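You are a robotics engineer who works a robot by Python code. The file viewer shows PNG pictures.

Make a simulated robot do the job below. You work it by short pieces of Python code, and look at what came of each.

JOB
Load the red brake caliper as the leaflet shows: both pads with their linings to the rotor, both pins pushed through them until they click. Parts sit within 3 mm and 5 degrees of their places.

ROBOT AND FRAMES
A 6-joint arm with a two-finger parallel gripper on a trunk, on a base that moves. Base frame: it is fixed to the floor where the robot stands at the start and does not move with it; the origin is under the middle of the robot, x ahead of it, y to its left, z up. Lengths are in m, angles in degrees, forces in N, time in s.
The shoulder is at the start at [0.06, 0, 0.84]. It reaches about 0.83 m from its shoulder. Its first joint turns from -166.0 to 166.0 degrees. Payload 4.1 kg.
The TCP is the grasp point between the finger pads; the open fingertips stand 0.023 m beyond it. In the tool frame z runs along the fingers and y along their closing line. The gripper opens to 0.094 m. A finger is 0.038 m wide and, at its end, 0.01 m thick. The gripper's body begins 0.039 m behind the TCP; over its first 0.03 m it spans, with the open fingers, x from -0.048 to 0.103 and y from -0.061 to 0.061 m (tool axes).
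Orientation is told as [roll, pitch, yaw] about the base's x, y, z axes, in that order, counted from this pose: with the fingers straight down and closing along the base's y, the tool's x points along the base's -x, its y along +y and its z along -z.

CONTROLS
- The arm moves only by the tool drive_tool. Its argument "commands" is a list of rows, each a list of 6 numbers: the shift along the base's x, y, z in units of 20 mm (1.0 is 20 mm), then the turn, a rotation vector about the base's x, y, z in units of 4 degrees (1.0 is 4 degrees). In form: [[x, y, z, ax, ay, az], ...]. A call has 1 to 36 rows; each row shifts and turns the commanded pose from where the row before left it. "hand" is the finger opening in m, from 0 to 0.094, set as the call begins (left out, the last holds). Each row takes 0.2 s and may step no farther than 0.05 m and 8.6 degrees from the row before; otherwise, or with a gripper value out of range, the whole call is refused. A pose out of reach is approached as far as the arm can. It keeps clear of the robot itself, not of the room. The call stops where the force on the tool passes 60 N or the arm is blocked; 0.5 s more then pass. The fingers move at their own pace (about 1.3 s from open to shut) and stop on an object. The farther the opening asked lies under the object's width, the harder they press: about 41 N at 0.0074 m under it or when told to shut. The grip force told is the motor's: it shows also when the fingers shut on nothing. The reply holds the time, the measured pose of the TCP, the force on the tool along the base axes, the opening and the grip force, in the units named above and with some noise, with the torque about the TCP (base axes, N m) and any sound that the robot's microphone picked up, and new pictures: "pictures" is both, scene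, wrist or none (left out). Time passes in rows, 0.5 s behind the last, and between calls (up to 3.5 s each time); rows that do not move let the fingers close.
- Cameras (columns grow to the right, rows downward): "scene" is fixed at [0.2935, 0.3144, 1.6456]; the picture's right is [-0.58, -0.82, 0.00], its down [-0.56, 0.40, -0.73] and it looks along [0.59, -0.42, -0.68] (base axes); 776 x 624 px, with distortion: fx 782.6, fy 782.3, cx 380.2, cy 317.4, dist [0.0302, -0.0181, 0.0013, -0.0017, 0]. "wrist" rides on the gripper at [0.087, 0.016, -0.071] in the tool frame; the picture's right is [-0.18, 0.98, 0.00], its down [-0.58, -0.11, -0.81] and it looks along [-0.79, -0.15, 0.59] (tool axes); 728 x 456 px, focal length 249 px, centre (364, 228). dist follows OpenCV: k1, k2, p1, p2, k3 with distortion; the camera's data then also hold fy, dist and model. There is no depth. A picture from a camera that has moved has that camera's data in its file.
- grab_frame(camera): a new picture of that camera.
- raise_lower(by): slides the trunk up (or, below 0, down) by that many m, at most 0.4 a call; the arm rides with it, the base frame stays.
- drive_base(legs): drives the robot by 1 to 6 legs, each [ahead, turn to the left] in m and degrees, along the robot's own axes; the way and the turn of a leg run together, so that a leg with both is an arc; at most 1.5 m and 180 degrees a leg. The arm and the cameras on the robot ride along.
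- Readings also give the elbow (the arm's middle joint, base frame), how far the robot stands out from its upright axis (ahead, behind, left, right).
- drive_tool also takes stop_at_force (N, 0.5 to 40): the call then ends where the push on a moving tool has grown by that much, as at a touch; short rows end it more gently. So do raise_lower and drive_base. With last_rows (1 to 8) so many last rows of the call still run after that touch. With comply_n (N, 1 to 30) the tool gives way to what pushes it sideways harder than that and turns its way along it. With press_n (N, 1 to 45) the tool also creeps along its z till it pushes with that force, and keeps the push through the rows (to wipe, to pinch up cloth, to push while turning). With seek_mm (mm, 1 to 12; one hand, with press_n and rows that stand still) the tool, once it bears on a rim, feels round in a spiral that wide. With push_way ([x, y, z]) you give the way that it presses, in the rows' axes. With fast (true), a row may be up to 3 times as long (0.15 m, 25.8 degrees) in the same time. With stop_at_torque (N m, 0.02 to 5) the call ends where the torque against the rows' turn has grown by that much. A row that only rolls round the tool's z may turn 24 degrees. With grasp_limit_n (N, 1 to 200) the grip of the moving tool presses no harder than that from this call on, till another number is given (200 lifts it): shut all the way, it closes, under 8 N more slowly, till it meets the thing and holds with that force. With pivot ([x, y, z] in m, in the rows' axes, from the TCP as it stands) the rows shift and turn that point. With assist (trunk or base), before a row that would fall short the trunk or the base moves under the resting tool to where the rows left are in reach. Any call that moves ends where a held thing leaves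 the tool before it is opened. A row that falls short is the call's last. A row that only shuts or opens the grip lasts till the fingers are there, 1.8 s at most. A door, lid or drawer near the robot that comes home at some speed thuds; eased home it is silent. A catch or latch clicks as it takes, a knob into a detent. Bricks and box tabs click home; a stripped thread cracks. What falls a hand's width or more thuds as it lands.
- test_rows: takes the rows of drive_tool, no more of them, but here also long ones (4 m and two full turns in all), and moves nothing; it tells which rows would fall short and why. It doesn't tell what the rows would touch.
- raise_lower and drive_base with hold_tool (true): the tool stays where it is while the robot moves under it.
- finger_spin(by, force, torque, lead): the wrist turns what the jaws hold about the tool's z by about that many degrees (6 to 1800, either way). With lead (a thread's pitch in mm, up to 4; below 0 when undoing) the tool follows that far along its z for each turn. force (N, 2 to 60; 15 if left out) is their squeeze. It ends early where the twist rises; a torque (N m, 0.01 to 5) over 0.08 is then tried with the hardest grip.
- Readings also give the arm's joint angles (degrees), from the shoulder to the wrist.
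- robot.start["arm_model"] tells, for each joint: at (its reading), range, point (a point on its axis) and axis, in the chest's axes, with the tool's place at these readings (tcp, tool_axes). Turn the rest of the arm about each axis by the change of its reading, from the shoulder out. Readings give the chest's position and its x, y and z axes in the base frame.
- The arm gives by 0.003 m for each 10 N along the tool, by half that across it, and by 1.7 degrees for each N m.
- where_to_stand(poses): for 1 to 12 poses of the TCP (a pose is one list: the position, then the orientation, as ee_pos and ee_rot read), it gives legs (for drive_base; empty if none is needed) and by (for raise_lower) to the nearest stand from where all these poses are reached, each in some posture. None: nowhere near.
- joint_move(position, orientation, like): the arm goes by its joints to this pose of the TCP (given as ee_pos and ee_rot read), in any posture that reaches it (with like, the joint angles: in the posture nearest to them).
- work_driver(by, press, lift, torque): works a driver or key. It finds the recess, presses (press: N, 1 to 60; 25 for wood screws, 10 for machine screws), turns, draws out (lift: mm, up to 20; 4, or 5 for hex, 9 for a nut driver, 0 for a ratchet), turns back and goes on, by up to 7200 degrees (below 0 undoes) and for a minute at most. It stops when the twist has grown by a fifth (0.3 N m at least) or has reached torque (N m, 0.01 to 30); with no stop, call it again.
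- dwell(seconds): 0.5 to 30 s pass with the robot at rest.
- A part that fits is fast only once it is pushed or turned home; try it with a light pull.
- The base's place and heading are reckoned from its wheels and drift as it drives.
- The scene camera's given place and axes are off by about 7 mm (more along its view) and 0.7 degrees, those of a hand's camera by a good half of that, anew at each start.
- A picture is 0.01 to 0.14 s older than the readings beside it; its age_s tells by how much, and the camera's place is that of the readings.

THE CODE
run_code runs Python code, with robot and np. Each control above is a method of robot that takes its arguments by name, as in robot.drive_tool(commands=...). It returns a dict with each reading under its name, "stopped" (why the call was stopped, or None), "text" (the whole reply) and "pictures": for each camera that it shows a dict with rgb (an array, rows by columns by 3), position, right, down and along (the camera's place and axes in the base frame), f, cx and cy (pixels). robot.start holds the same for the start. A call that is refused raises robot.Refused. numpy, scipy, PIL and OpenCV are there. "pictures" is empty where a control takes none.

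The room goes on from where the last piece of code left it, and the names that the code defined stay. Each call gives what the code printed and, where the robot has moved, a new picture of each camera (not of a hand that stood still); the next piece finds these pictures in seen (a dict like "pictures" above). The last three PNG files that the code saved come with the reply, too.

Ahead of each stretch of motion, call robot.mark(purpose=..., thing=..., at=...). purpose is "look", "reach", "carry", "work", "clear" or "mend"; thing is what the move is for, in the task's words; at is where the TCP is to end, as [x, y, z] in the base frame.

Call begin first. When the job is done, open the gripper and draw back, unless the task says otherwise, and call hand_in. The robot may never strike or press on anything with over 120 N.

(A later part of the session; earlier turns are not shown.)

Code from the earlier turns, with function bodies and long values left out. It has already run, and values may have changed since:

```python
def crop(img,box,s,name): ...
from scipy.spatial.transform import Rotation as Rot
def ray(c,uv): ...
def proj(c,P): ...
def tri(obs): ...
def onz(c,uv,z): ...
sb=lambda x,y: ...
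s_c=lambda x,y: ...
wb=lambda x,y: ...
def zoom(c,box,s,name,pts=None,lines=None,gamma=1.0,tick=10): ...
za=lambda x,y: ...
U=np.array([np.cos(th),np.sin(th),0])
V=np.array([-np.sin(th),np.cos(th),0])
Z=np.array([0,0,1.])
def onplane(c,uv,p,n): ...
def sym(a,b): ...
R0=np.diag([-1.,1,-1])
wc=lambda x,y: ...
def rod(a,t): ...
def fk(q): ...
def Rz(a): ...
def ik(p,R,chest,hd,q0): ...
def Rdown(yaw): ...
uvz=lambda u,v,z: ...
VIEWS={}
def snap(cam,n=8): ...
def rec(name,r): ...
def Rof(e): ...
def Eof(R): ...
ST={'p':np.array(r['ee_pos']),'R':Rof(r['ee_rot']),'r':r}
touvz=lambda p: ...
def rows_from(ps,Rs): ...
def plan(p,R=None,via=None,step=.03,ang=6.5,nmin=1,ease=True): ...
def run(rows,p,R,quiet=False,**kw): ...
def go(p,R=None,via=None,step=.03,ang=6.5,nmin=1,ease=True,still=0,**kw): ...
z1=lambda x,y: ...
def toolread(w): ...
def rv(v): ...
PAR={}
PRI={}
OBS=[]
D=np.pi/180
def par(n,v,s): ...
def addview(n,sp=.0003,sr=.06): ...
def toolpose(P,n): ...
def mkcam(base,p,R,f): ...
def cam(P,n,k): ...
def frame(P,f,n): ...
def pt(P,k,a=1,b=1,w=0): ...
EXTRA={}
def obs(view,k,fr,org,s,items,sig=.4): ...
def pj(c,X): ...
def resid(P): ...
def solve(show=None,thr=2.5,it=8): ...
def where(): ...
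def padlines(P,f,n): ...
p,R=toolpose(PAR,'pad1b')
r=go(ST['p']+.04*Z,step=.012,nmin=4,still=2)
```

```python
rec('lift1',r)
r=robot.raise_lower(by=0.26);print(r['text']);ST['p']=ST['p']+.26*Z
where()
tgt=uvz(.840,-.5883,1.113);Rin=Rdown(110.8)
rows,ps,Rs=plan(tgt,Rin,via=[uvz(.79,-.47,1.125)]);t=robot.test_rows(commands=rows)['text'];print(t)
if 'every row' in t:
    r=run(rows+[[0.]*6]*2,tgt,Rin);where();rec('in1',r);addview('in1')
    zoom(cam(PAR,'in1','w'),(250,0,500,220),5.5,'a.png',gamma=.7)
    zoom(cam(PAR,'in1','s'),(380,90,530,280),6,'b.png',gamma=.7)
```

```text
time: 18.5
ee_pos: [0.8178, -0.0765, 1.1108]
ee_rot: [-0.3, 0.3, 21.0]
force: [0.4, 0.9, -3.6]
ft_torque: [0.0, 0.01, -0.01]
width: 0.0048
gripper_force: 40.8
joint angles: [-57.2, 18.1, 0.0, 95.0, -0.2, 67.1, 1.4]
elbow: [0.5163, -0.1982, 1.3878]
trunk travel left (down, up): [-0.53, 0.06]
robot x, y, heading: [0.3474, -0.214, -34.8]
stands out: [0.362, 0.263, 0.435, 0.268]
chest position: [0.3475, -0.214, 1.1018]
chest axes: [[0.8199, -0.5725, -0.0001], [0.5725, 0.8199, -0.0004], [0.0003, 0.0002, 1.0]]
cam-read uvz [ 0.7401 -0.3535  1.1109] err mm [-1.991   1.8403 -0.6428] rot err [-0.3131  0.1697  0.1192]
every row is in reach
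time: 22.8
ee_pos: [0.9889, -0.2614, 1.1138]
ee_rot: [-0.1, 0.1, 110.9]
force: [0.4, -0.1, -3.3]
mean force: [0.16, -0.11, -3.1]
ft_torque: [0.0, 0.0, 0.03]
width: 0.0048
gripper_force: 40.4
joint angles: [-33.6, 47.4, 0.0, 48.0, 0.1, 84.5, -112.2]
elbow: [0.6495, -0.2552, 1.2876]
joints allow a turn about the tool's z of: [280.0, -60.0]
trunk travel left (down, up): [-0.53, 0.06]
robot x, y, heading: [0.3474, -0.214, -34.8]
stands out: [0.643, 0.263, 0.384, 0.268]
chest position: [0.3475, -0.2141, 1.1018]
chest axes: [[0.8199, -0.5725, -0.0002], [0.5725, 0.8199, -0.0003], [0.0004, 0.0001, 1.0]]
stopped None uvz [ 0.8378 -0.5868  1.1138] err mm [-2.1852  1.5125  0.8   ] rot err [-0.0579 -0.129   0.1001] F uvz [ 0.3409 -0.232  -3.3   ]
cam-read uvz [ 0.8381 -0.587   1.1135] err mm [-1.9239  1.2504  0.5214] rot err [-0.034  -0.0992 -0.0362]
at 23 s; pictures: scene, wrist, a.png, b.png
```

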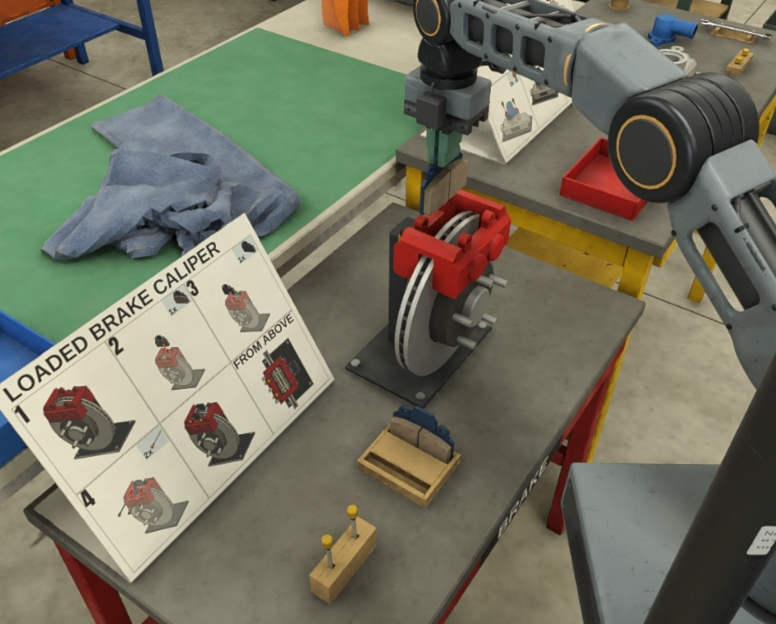

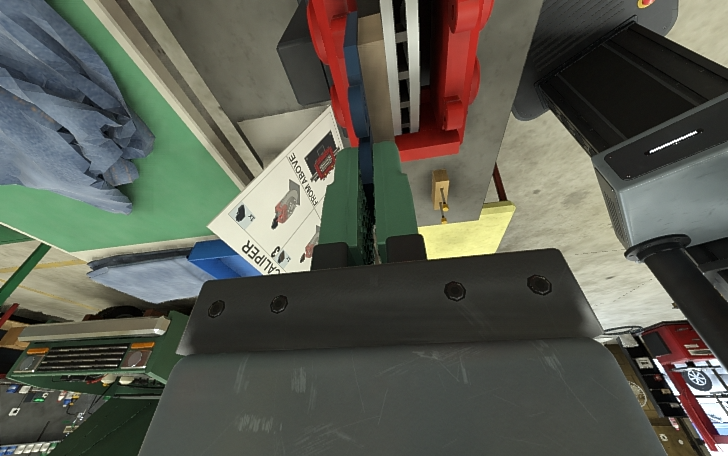

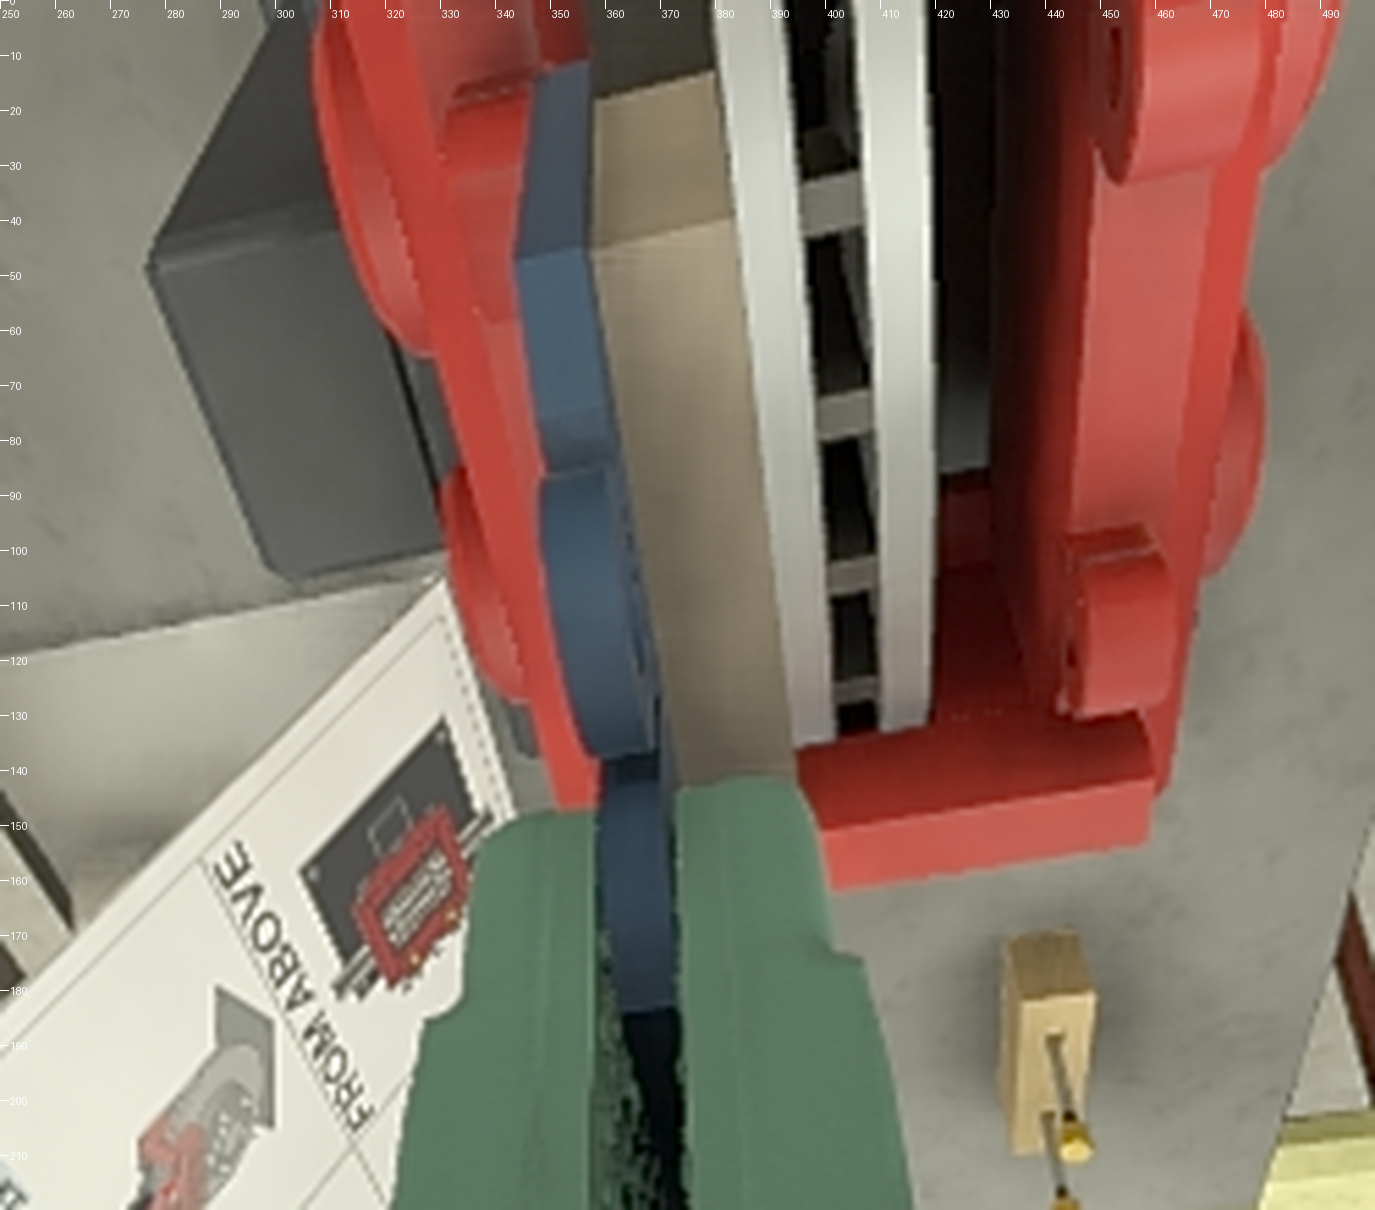

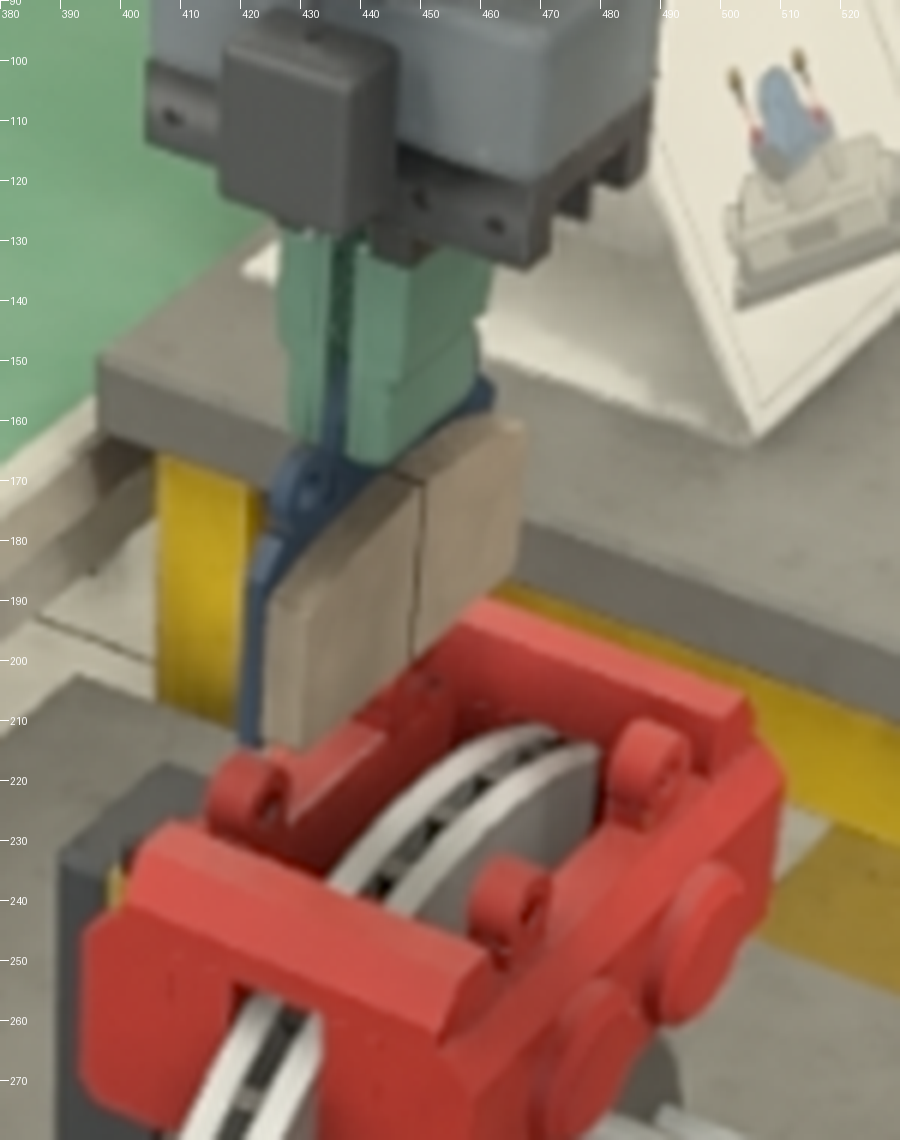

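```python
par('held1',[0,0,.025,0,0,0],np.array([.002,.0003,.002,.3*D,D,.3*D]));par('lb',[-.058],.02);par('pb',[-.06],.02)
EXTRA['lb']=lambda P,a,b:[a*P['lc'][0],P['lf'][0] if b>0 else P['pt'][0],P['lb'][0]]
EXTRA['pb']=lambda P,a,b:[a*P['pc'][0],b*P['pt'][0],P['pb'][0]]
EXTRA['screwb']=lambda P,a,b:[-P['screw'][0],b*P['screw'][a],P['screw'][3]]
obs('in1','w','held1',(250,0),5.5,[(('lc',-1,1),(736,216)),(('lc',-1,-1),(591,249)),(('pc',-1,1),(586,245)),(('pc',-1,-1),(514,260)),(('tab',-1,1),(679,1007)),(('tab',-1,-1),(620,1014)),(('lb',-1,1),(715,70)),(('lb',-1,-1),(596,101)),(('pb',-1,1),(589,59)),(('pb',-1,-1),(534,72))])
obs('in1','w','stand',(250,0),5.5,[(('bri',-1,1),(1153,778)),(('bro',-1,1),(1149,839)),(('holeI',-1,-1),(1116,70)),(('holeI',-1,1),(1073,662))])
obs('in1','s','held1',(380,90),6,[(('groove',0,1),(424,484)),(('lc',-1,1),(527,432)),(('lc',1,1),(302,620)),(('lc',1,-1),(268,603)),(('lb',1,1),(299,753)),(('lb',-1,1),(517,560)),(('pb',1,-1),(240,742))],.6)
obs('in1','s','tool',(380,90),6,[(('screwb',1,1),(495,224)),(('screwb',2,1),(421,199)),(('screwb',1,-1),(173,117)),(('rail',-1,1),(527,271)),(('rail',-1,-1),(146,140))],.5)
PRI['v_in1']=(np.zeros(6),np.array([.0007]*3+[.1*D]*3))
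solve(['wc','sc','stand','held1','v_in1','lb','pb','holeI','holeO','lf','pt','pc','bri'])
def rel(held,n):
    p,R=frame(PAR,held,n);ps,Rs=frame(PAR,'stand',n);print('held in stand',Rs.T@(p-ps)*1000,Rot.from_matrix(Rs.T@R).as_euler('xyz',degrees=True),'bottom',Rs.T@(p+R@[0,0,-.06]-ps)*1000)
rel('held1','in1');print(touvz(PAR['stand'][:3]),PAR['stand'][3]/D)
ps,Rs=frame(PAR,'stand',0);c=cam(PAR,'in1','w')
loc=lambda X:Rs.T@(X-ps)*1000
zz=lambda x,y:np.array([250+x/5.5,y/5.5])
for xy in [(1093,180),(1073,520),(1212,200),(1185,500)]:print('wall top',loc(onz(c,zz(*xy),ps[2]-.0113)))
for xy in [(795,200),(862,200),(932,200),(815,420),(874,420),(935,420),(715,20),(783,20),(853,20),(926,20)]:print('rotor',loc(onz(c,zz(*xy),ps[2]-.012)))
for xy in [(940,475),(988,468)]:print('ledge',loc(onz(c,zz(*xy),ps[2]-.06)))
c=cam(PAR,'pass1','w')
for xy in [(1052,212),(1056,255),(403,411),(410,455),(1229,200),(274,468)]:print('bridge',loc(onplane(c,z1(*xy),ps-.0418*Rs[:,0],Rs[:,0])))
for xy in [(889,333),(958,315),(858,335),(996,305),(930,369)]:print('ear',loc(onplane(c,z1(*xy),ps-.0405*Rs[:,0],Rs[:,0])))
```

```text
rms 0.8543073801627096
  out ('in1', 'w', 'stand', ('holeI', -1, 1)) [ 0.  -3.5]
wc [-0.0038 -0.0054 -0.0007 -0.0056  0.0015  0.0039] +- [0.0004 0.0002 0.0006 0.0009 0.0018 0.0017]
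sc [-0.0031  0.0068  0.0011 -0.0036 -0.0014  0.0165] +- [0.0023 0.0022 0.002  0.0015 0.0017 0.002 ]
stand [ 0.9669 -0.2711  0.9997  0.3633] +- [0.0004 0.0004 0.0007 0.0021]
held1 [-0.0003  0.      0.0255  0.0003 -0.0005  0.0002] +- [0.0003 0.0001 0.0007 0.0023 0.0042 0.003 ]
v_in1 [ 0.0009 -0.     -0.0002  0.0006 -0.0001 -0.0005] +- [0.0005 0.0004 0.0004 0.0016 0.0016 0.0016]
lb [-0.0557] +- [0.0007]
pb [-0.0578] +- [0.0009]
holeI [0.0292] +- [0.0003]
holeO [0.0403] +- [0.0004]
lf [0.0128] +- [0.0001]
pt [0.0024] +- [0.]
pc [ 0.0506 -0.014 ] +- [0.0002 0.0004]
bri [0.0542] +- [0.0002]
held in stand [25.0919  0.8621 88.1265] [-0.1106  0.0094 89.9076] bottom [25.2077  0.852  28.1266]
[ 0.8138 -0.5883  0.9997] 20.816254195312922
wall top [-30.221  -19.0053 -11.3   ]
wall top [-30.6115  20.5382 -11.3   ]
wall top [-44.1746 -14.3516 -11.3   ]
wall top [-45.6229  20.7014 -11.3   ]
rotor [  4.1092 -23.4636 -12.    ]
rotor [ -3.6758 -21.9614 -12.    ]
rotor [-11.8119 -20.3915 -12.    ]
rotor [  3.7027   1.0716 -12.    ]
rotor [ -3.9718   2.5561 -12.    ]
rotor [-11.9089   4.0913 -12.    ]
rotor [ 11.1809 -41.2651 -12.    ]
rotor [  3.9162 -39.8657 -12.    ]
rotor [ -3.5642 -38.4246 -12.    ]
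rotor [-11.3676 -36.9214 -12.    ]
ledge [-18.9174  34.2412 -60.    ]
ledge [-26.9087  34.6401 -60.    ]
bridge [-41.8     51.6421 -13.4279]
bridge [-41.8     50.7852  -4.6848]
bridge [-41.8    -51.1037 -11.7183]
bridge [-41.8    -49.0194  -1.5105]
bridge [-41.8     73.9264  -5.6905]
bridge [-41.8    -74.2115  -7.2934]
ear [-40.5     26.4474  -0.1263]
ear [-40.5     36.2513   0.1472]
ear [-40.5     22.0678  -1.4541]
ear [-40.5     41.5411   0.2781]
ear [-40.5     31.2498   8.9016]
at 23 s; pictures: none, as the robot has not moved
```

```python
def now(held,ref):
    p,R=toolread(snap('wrist',1));d=PAR['v_'+ref];p=p+d[:3];R=rv(d[3:])@R
    q=p+R@PAR[held][:3];Rq=R@rv(PAR[held][3:])@R0;ps,Rs=frame(PAR,'stand',0)
    a=Rs.T@(q-ps)*1000;b=Rs.T@(q+Rq@[0,0,-.058]-ps)*1000
    print('held in stand',a,Rot.from_matrix(Rs.T@Rq).as_euler('xyz',degrees=True),'bottom',b);return a,b
r=go(ST['p']-.0008*V-.019*Z,step=.005,nmin=5,still=2,stop_at_force=6)
where();now('held1','in1')
```

```text
time: 24.6
ee_pos: [0.9908, -0.2638, 1.0942]
ee_rot: [0.0, 0.0, 110.9]
force: [-1.0, -0.1, -2.1]
mean force: [-0.04, -0.08, -2.38]
ft_torque: [-0.04, 0.01, -0.01]
width: 0.0048
gripper_force: 40.9
joint angles: [-33.5, 47.5, 0.0, 50.9, 0.1, 81.5, -112.2]
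elbow: [0.6506, -0.255, 1.2859]
joints allow a turn about the tool's z of: [280.0, -60.0]
trunk travel left (down, up): [-0.53, 0.06]
robot x, y, heading: [0.3474, -0.214, -34.8]
stands out: [0.644, 0.263, 0.383, 0.268]
chest position: [0.3475, -0.2142, 1.1018]
chest axes: [[0.8199, -0.5725, -0.0002], [0.5725, 0.8199, -0.0003], [0.0004, 0.0001, 1.0]]
stopped None uvz [ 0.8388 -0.5897  1.0942] err mm [-1.2308 -0.5959  0.2   ] rot err [0.  0.  0.1] F uvz [-0.973   0.2514 -2.1   ]
cam-read uvz [ 0.8387 -0.5883  1.0947] err mm [-1.3029  0.8011  0.6706] rot err [ 0.0103 -0.1673  0.0091]
held in stand [25.7345 -0.3862 69.2758] [-0.1901 -0.0077 89.9529] bottom [25.9269 -0.3786 11.2761]
at 25 s; pictures: scene, wrist
```

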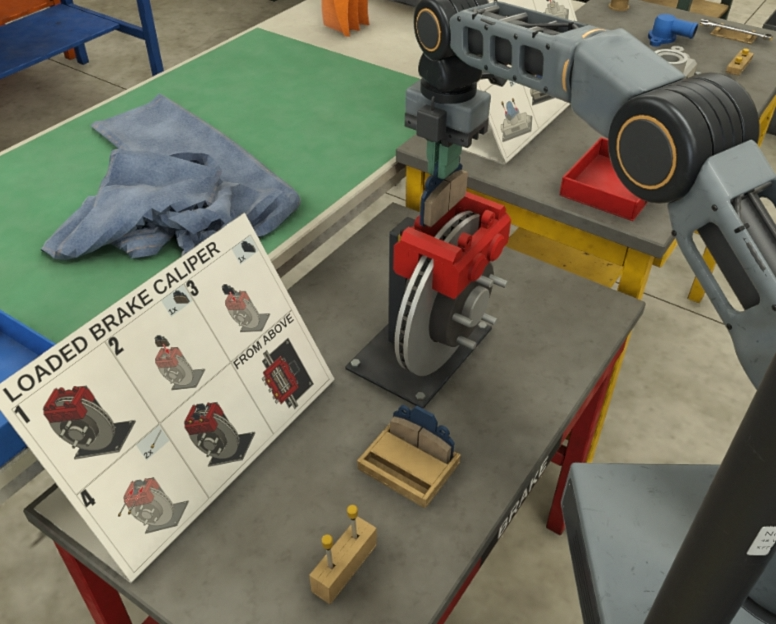

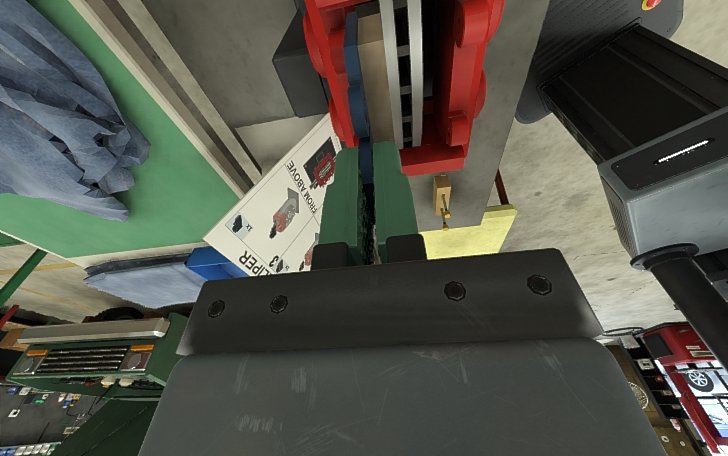

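```python
def path(pts,**kw):
    ps=[ST['p']]+[np.array(p) for p in pts];rows=rows_from(ps,[ST['R']]*len(ps));return run(rows,ps[-1],ST['R'],**kw)
p0=ST['p']-.0011*U+.0002*V
r=path([p0-.001*Z]+[p0-d*Z for d in np.linspace(.003,.073,19)],stop_at_force=6)
where();now('held1','in1')
rec('in2',r)
zoom(VIEWS['in2']['w'],(250,0,520,240),5,'a.png',gamma=.7)
zoom(VIEWS['in2']['s'],(385,150,525,290),8,'b.png',gamma=.7)
```

```text
time: 29.4
ee_pos: [0.9884, -0.2633, 1.0261]
ee_rot: [-0.1, 0.2, 110.7]
force: [-1.2, -0.4, -1.9]
ft_torque: [-0.04, 0.0, 0.02]
width: 0.0048
gripper_force: 41.2
joint angles: [-33.6, 49.6, 0.0, 59.0, -0.1, 71.2, -112.0]
elbow: [0.6561, -0.2551, 1.2767]
joints allow a turn about the tool's z of: [280.0, -60.0]
trunk travel left (down, up): [-0.531, 0.059]
robot x, y, heading: [0.3474, -0.214, -34.8]
stands out: [0.643, 0.263, 0.383, 0.268]
chest position: [0.3474, -0.2141, 1.1017]
chest axes: [[0.8199, -0.5726, -0.0001], [0.5726, 0.8199, -0.0002], [0.0003, 0.0001, 1.0]]
stopped in row 20: the force on the tool changed by as much as was asked; the commanded pose now lies on the row's line, as far along as the tool got
stopped stopped in row 20: the force on the tool changed by as much as was asked; the commanded pose now lies on the row's line, as far along as the tool got uvz [ 0.8367 -0.5884  1.0261] err mm [-2.2105  0.502   5.1   ] rot err [-0.1516 -0.1644 -0.0998] F uvz [-1.2643  0.039  -1.9   ]
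cam-read uvz [ 0.838  -0.5877  1.0258] err mm [ 1.2712  0.7058 -0.2786] rot err [-0.0908 -0.1501 -0.1354]
held in stand [24.9821  0.1892  0.4263] [-0.1381  0.0804 89.8083] bottom [ 25.1217   0.1073 -57.5735]
at 29 s; pictures: scene, wrist, a.png, b.png
```

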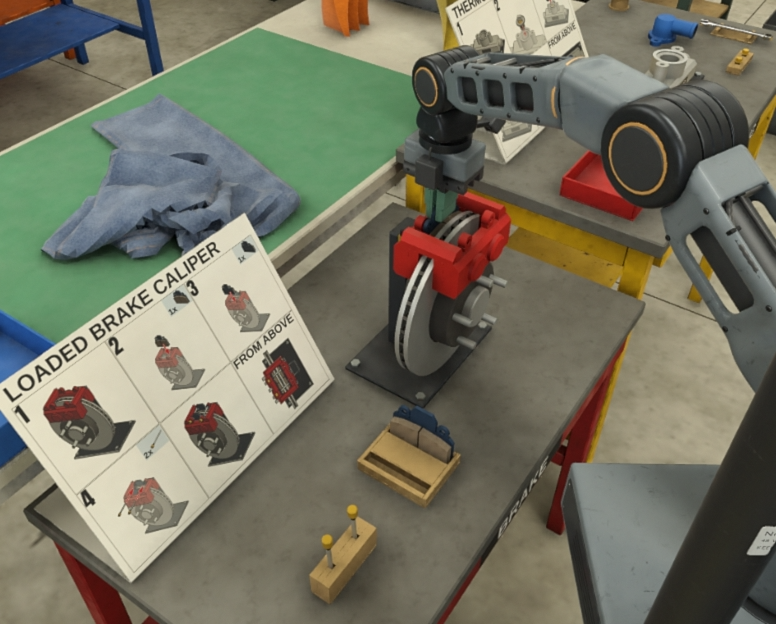

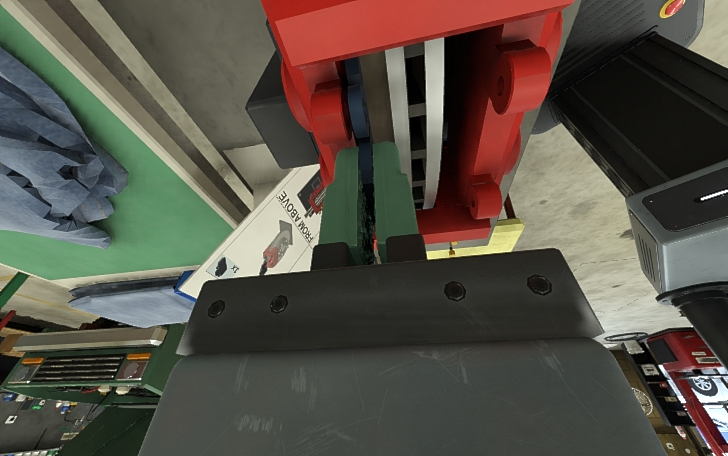

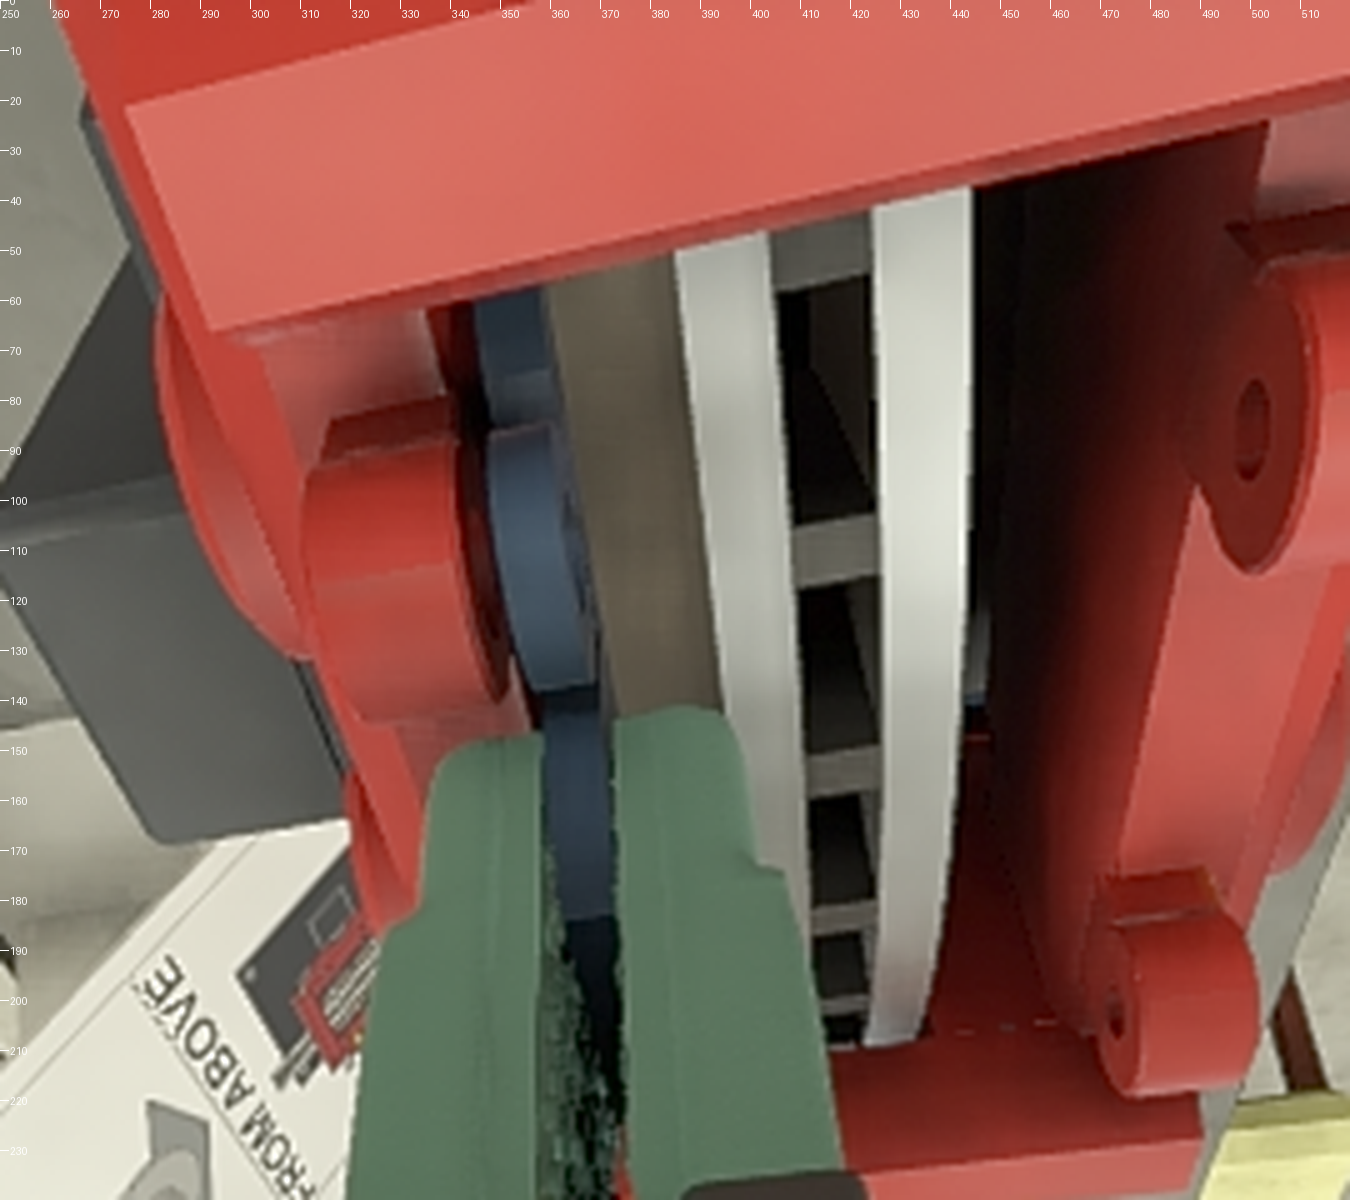

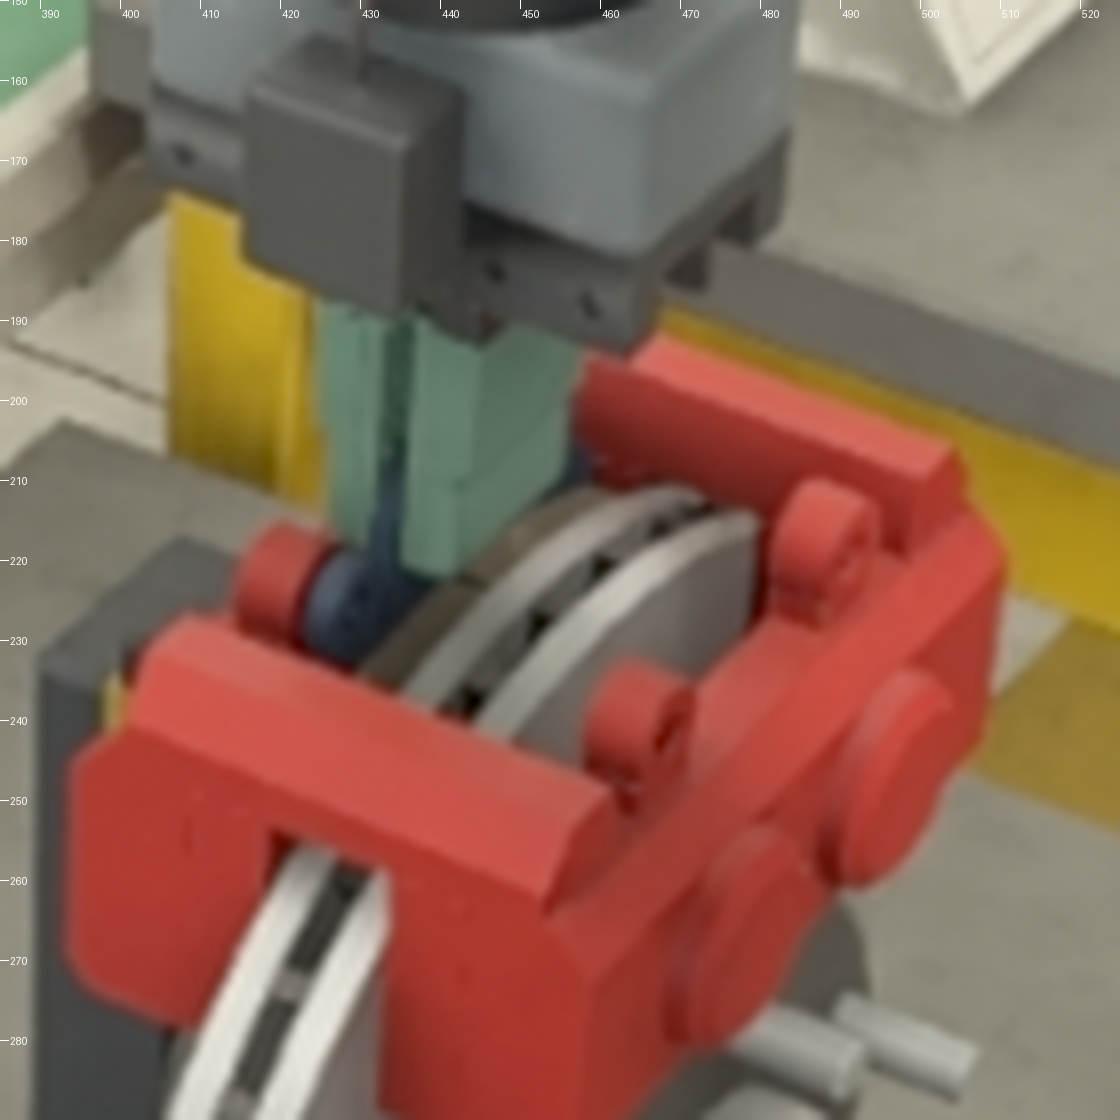

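```python
ST['p']=np.r_[p0[:2],1.0255]
def plan2(ctrl,R,win=(0,1),step=.035,ang=7.,nmin=2,Rfun=None):
    ctrl=[ST['p']]+[np.array(c) for c in ctrl];Ra=ST['R'];w=Rot.from_matrix(R@Ra.T).as_rotvec()
    def bez(s):
        c=ctrl
        while len(c)>1:c=[a*(1-s)+b*s for a,b in zip(c,c[1:])]
        return c[0]
    def fr(s):
        x=np.clip((s-win[0])/(win[1]-win[0]),0,1);return x*x*(3-2*x)
    Rf=Rfun or (lambda x:rv(w*x)@Ra)
    S=np.linspace(0,1,600);P=np.array([bez(s) for s in S]);RR=[Rf(fr(s)) for s in S]
    da=np.array([Rot.from_matrix(b@a.T).magnitude()/D for a,b in zip(RR,RR[1:])])
    L=np.r_[0,np.cumsum(np.maximum(np.linalg.norm(np.diff(P,axis=0),axis=1)/step,da/ang))]
    n=max(nmin,int(np.ceil(L[-1]+1.8)));wt=np.ones(n);wt[0]=wt[-1]=.35
    if n>4:wt[1]=wt[-2]=.75
    ss=np.interp(np.r_[0,np.cumsum(wt)]/wt.sum()*L[-1],L,S);ps=[bez(s) for s in ss];Rs=[Rf(fr(s)) for s in ss]
    return rows_from(ps,Rs),ps,Rs
def boxpts(lo,hi,n=4):
    g=np.meshgrid(*[np.linspace(a,b,n) for a,b in zip(lo,hi)]);return np.stack(g,-1).reshape(-1,3)
HAND=np.r_[boxpts([-.019,-.026,-.039],[.019,.026,.023]),boxpts([-.048,-.05,-.21],[.048,.05,-.039],6),boxpts([.07,0,-.1],[.11,.035,-.055])]
def clear(ps,Rs,extra=None,top=.023):
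    s,Q=frame(PAR,'stand',0);H=HAND if extra is None else np.r_[HAND,extra];out=[]
    for p,R in zip(ps,Rs):
        X=(H@R.T+p-s)@Q;d=9
        for lo,hi in [([-.057,-.074,-.062],[.057,.074,.01]),([-.028,-.018,0],[.028,.018,top]),([-.012,-.128,-.27],[.012,.128,-.03]),([-.07,-.07,-.21],[.1,.07,-.06])]:
            d=min(d,np.linalg.norm(np.maximum(np.maximum(lo-X,X-hi),0),axis=1).min())
        out.append(int(d*1000))
    return out
robot.mark(purpose='clear',thing='first brake pad',at=list(ST['p']+.04*Z))
q=ST['p'].copy()
r=path([q,q,q,q+.008*Z,q+.024*Z,q+.04*Z],hand=0.024,quiet=True);print(r['width']);where();rec('in3',r)
rows,ps,Rs=plan2([uvz(.80,-.50,1.10),uvz(.7424,-.405,1.10),uvz(.7424,-.4142,.85)],Rdown(20.8),win=(0,.65))
print(len(rows),clear(ps,Rs),robot.test_rows(commands=rows)['text'])
zoom(VIEWS['in3']['w'],(250,0,520,240),5,'a.png',gamma=.7)
```

```text
stopped None uvz [ 0.8358 -0.5885  1.0666] err mm [-3.0994  0.4029  1.1   ] rot err [-0.1162 -0.2579 -0.0997] F uvz [-0.6375  0.8739  0.3   ]
0.024
cam-read uvz [ 0.8361 -0.5881  1.067 ] err mm [-2.7704  0.754   1.4982] rot err [-0.1471 -0.2918 -0.1778]
21 [19, 23, 28, 32, 35, 38, 41, 45, 47, 46, 43, 40, 38, 37, 42, 36, 32, 24, 7, 9, 9, 9] every row is in reach
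at 31 s; pictures: scene, wrist, a.png
```

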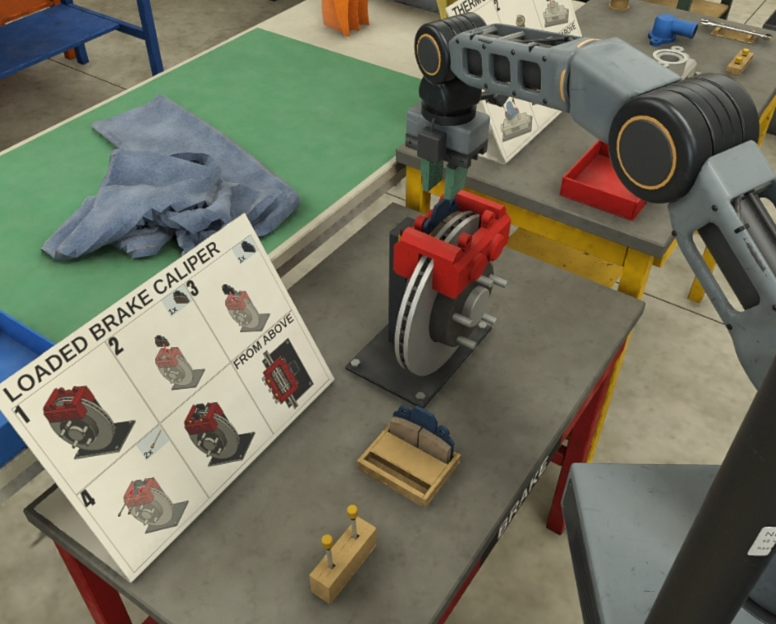

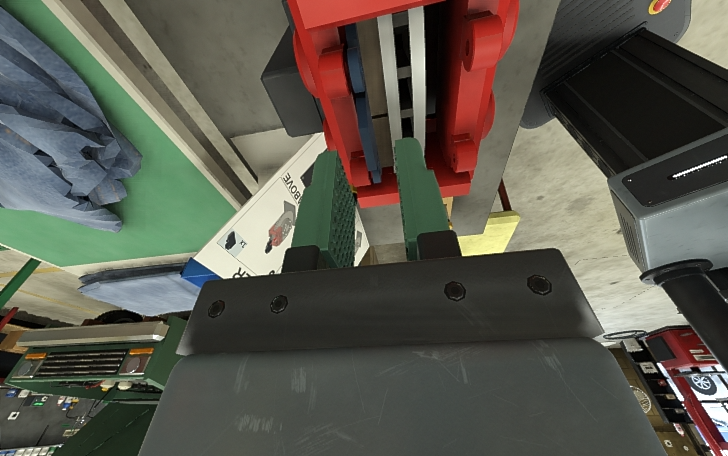

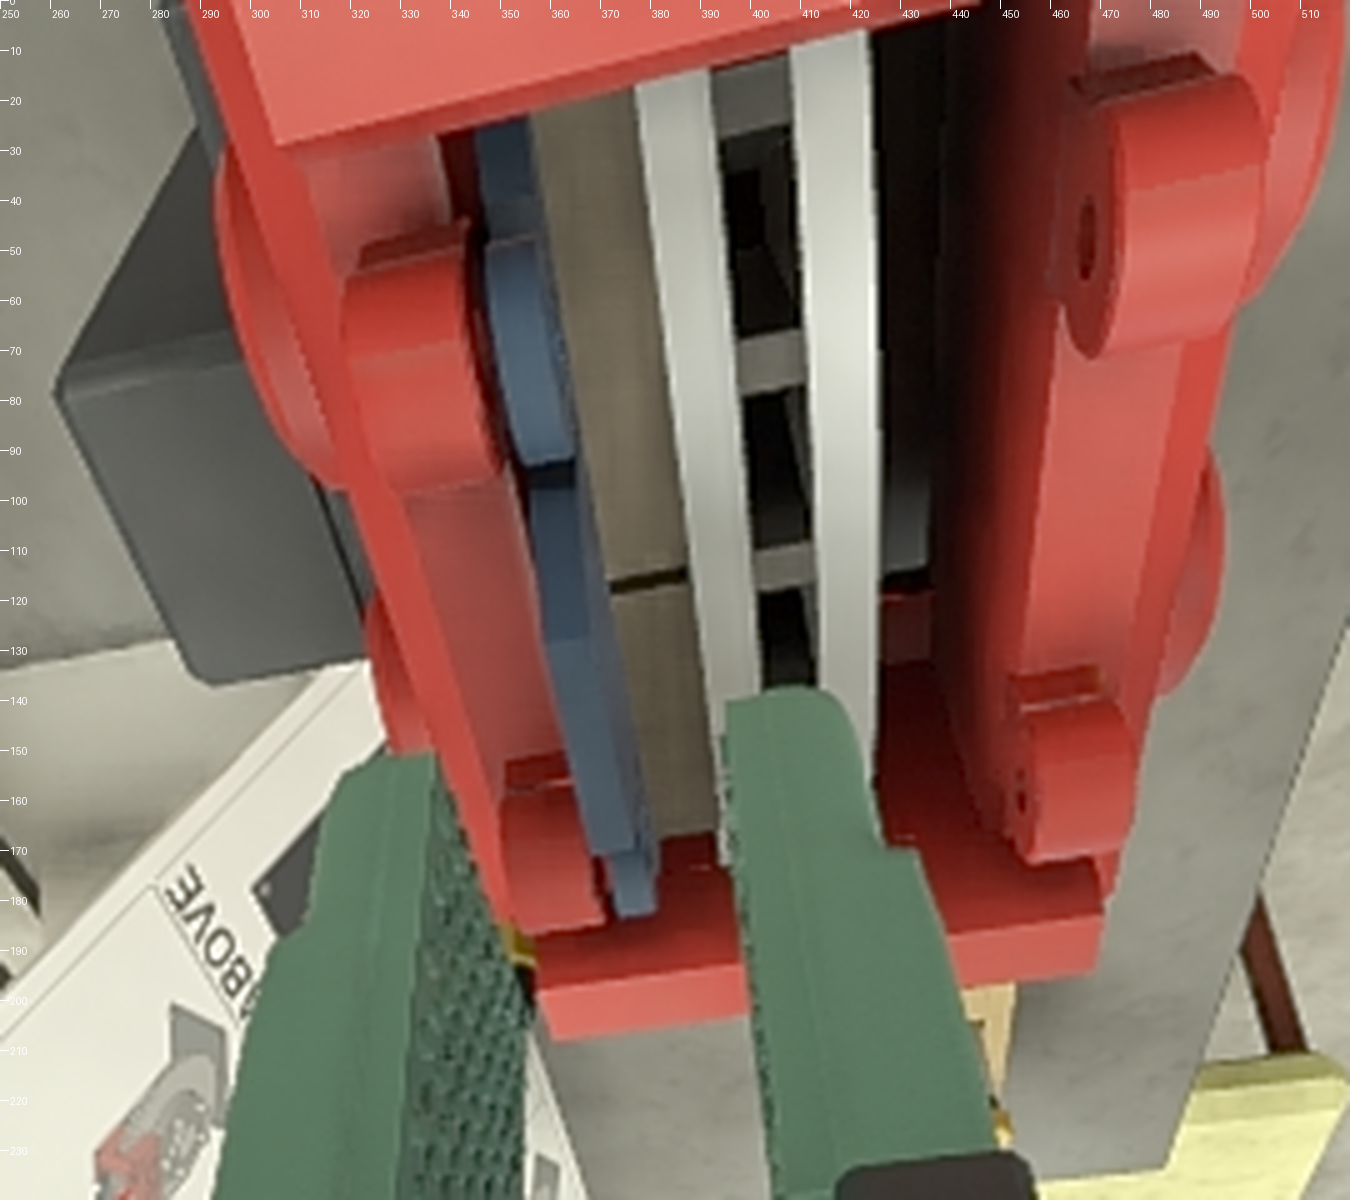

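```python
robot.mark(purpose='reach',thing='second brake pad',at=list(uvz(.7424,-.4142,.811)))
r=run(rows+[[0.]*6],ps[-1],Rs[-1],quiet=True);where();rec('pad2a',r);addview('pad2a',.0007,.1);print(r['joint angles'])
addview('in2',.0007,.1);addview('in3',.0007,.1)
par('wall',[.029],.01);EXTRA['wall']=lambda P,a,b:[a*P['wall'][0],b*P['hs'][0],0]
OBS[:]=[o for o in OBS if not(o[0]=='in1' and o[3][0]=='holeI')]
obs('in1','w','stand',(250,0),5.5,[(('wall',-1,-1),(1116,70))])
obs('in2','w','stand',(250,0),5,[(('bro',1,-1),(125,105)),(('bri',1,-1),(213,332)),(('wall',-1,-1),(1252,430)),(('wall',-1,1),(1116,1013)),(('bri',-1,1),(1203,1133)),(('bro',-1,1),(1195,1192))])
obs('in3','w','stand',(250,0),5,[(('bri',1,-1),(277,146)),(('bri',1,1),(537,990)),(('bro',1,1),(553,1040)),(('bri',-1,1),(1104,913)),(('bro',-1,1),(1094,972)),(('wall',-1,-1),(1087,237)),(('wall',-1,1),(1021,793))])
zoom(cam(PAR,'pad2a','w'),(280,0,480,220),5.5,'a.png',gamma=.7,lines=padlines(PAR,'pad2','pad2a'))
```

```text
stopped None uvz [ 0.739  -0.4135  0.8497] err mm [-3.4284  0.7014 -0.3   ] rot err [-0.2225  0.0225  0.0002] F uvz [-0.0788 -0.5038 -0.4   ]
cam-read uvz [ 0.7392 -0.4132  0.8487] err mm [-3.2103  0.968  -1.2508] rot err [-0.1954  0.1301  0.0158]
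[-49.7, 45.5, 0.0, 102.9, -0.2, 31.7, -5.9]
at 36 s; pictures: scene, wrist, a.png
```

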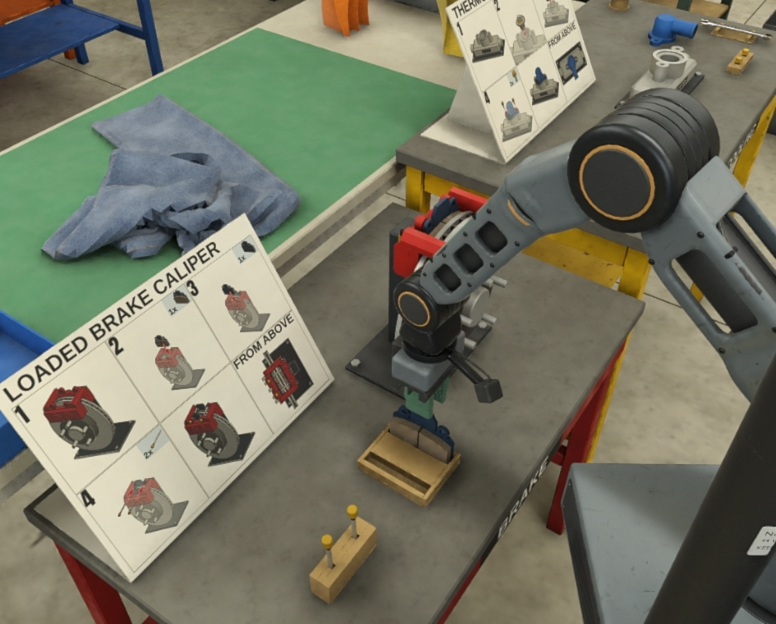

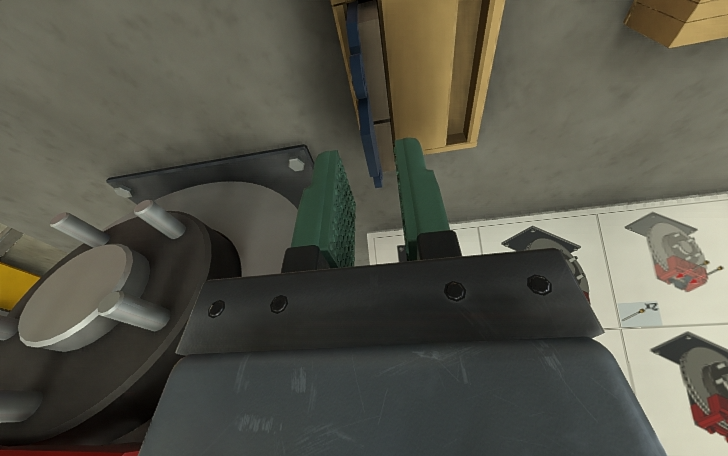

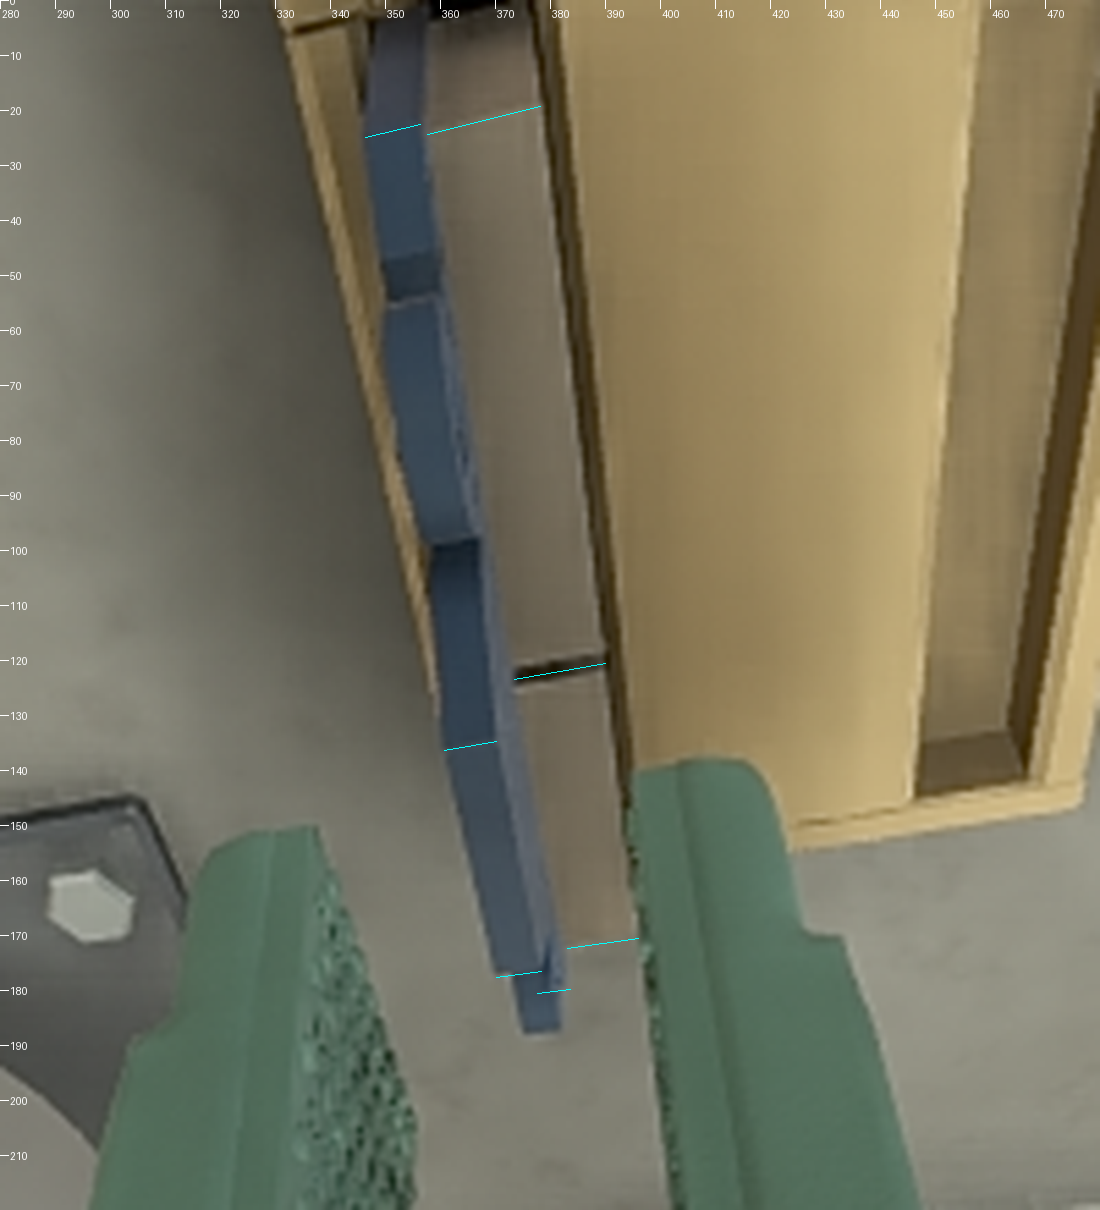

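```python
ST['p']=ST['p']+uvz(-.0025,.0008,0)
r=go(uvz(.7422,-.4142,.811),step=.012,nmin=5,quiet=True);p,R=where()
e=R.T@(PAR['pad2'][:3]-p);print(e)
if abs(e[0])<.002 and abs(e[1])<.0015:
    r=go(ST['p'],hand=0.0,still=3,quiet=True);print(r['width'],r['gripper_force'])
    robot.mark(purpose='carry',thing='second brake pad',at=list(uvz(.788,-.5886,1.026)))
    r=go(ST['p']+.04*Z,step=.012,nmin=4);where();rec('lift2',r)
    PADP=boxpts([-.051,-.003,.003],[.051,.013,.085],6)
    Rout=Rdown(-69.2)
    rows,ps,Rs=plan2([uvz(.735,-.40,1.10),uvz(.74,-.42,1.15),uvz(.787,-.588,1.16),uvz(.788,-.5886,1.105)],Rout,win=(.18,.85))
    print(len(rows),clear(ps,Rs,PADP),robot.test_rows(commands=rows)['text'])
```

```text
stopped None uvz [ 0.7415 -0.4139  0.8107] err mm [-0.7095  0.3074 -0.3   ] rot err [-0.2225  0.0225  0.0002] F uvz [-0.1089  0.5728  0.1   ]
cam-read uvz [ 0.743  -0.4134  0.8117] err mm [0.802  0.8123 0.7282] rot err [-0.1518  0.0202  0.0267]
[ 0.0008 -0.0008  0.0263]
stopped None uvz [ 0.7419 -0.4142  0.8104] err mm [-0.2748  0.0409 -0.6   ] rot err [-0.2225  0.0227 -0.0998] F uvz [-0.0142 -1.4865 -0.4   ]
0.0048 40.4
time: 40.3
ee_pos: [0.841, -0.1329, 0.8508]
ee_rot: [-0.2, 0.1, 20.8]
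force: [-0.1, 0.7, -3.2]
ft_torque: [-0.04, 0.01, -0.01]
width: 0.0048
gripper_force: 41.0
joint angles: [-49.7, 45.6, 0.0, 102.0, -0.2, 32.4, -6.0]
elbow: [0.6359, -0.1878, 1.2942]
joints allow a turn about the tool's z of: [180.0, -160.0]
trunk travel left (down, up): [-0.531, 0.059]
robot x, y, heading: [0.3474, -0.214, -34.8]
stands out: [0.414, 0.263, 0.408, 0.268]
chest position: [0.3474, -0.2141, 1.1018]
chest axes: [[0.8199, -0.5725, -0.0001], [0.5725, 0.8199, -0.0003], [0.0002, 0.0002, 1.0]]
stopped None uvz [ 0.7434 -0.4151  0.8508] err mm [ 1.1825 -0.9215 -0.2   ] rot err [-0.2225  0.0225  0.0002] F uvz [ 0.1479  0.6915 -3.2   ]
cam-read uvz [ 0.7432 -0.4131  0.8499] err mm [ 0.9997  1.1401 -1.1139] rot err [-0.1043  0.1218  0.0385]
21 [9, 10, 10, 11, 29, 46, 40, 28, 27, 37, 39, 30, 26, 29, 34, 35, 30, 29, 29, 23, 8, 0] every row is in reach
at 40 s; pictures: scene, wrist
```

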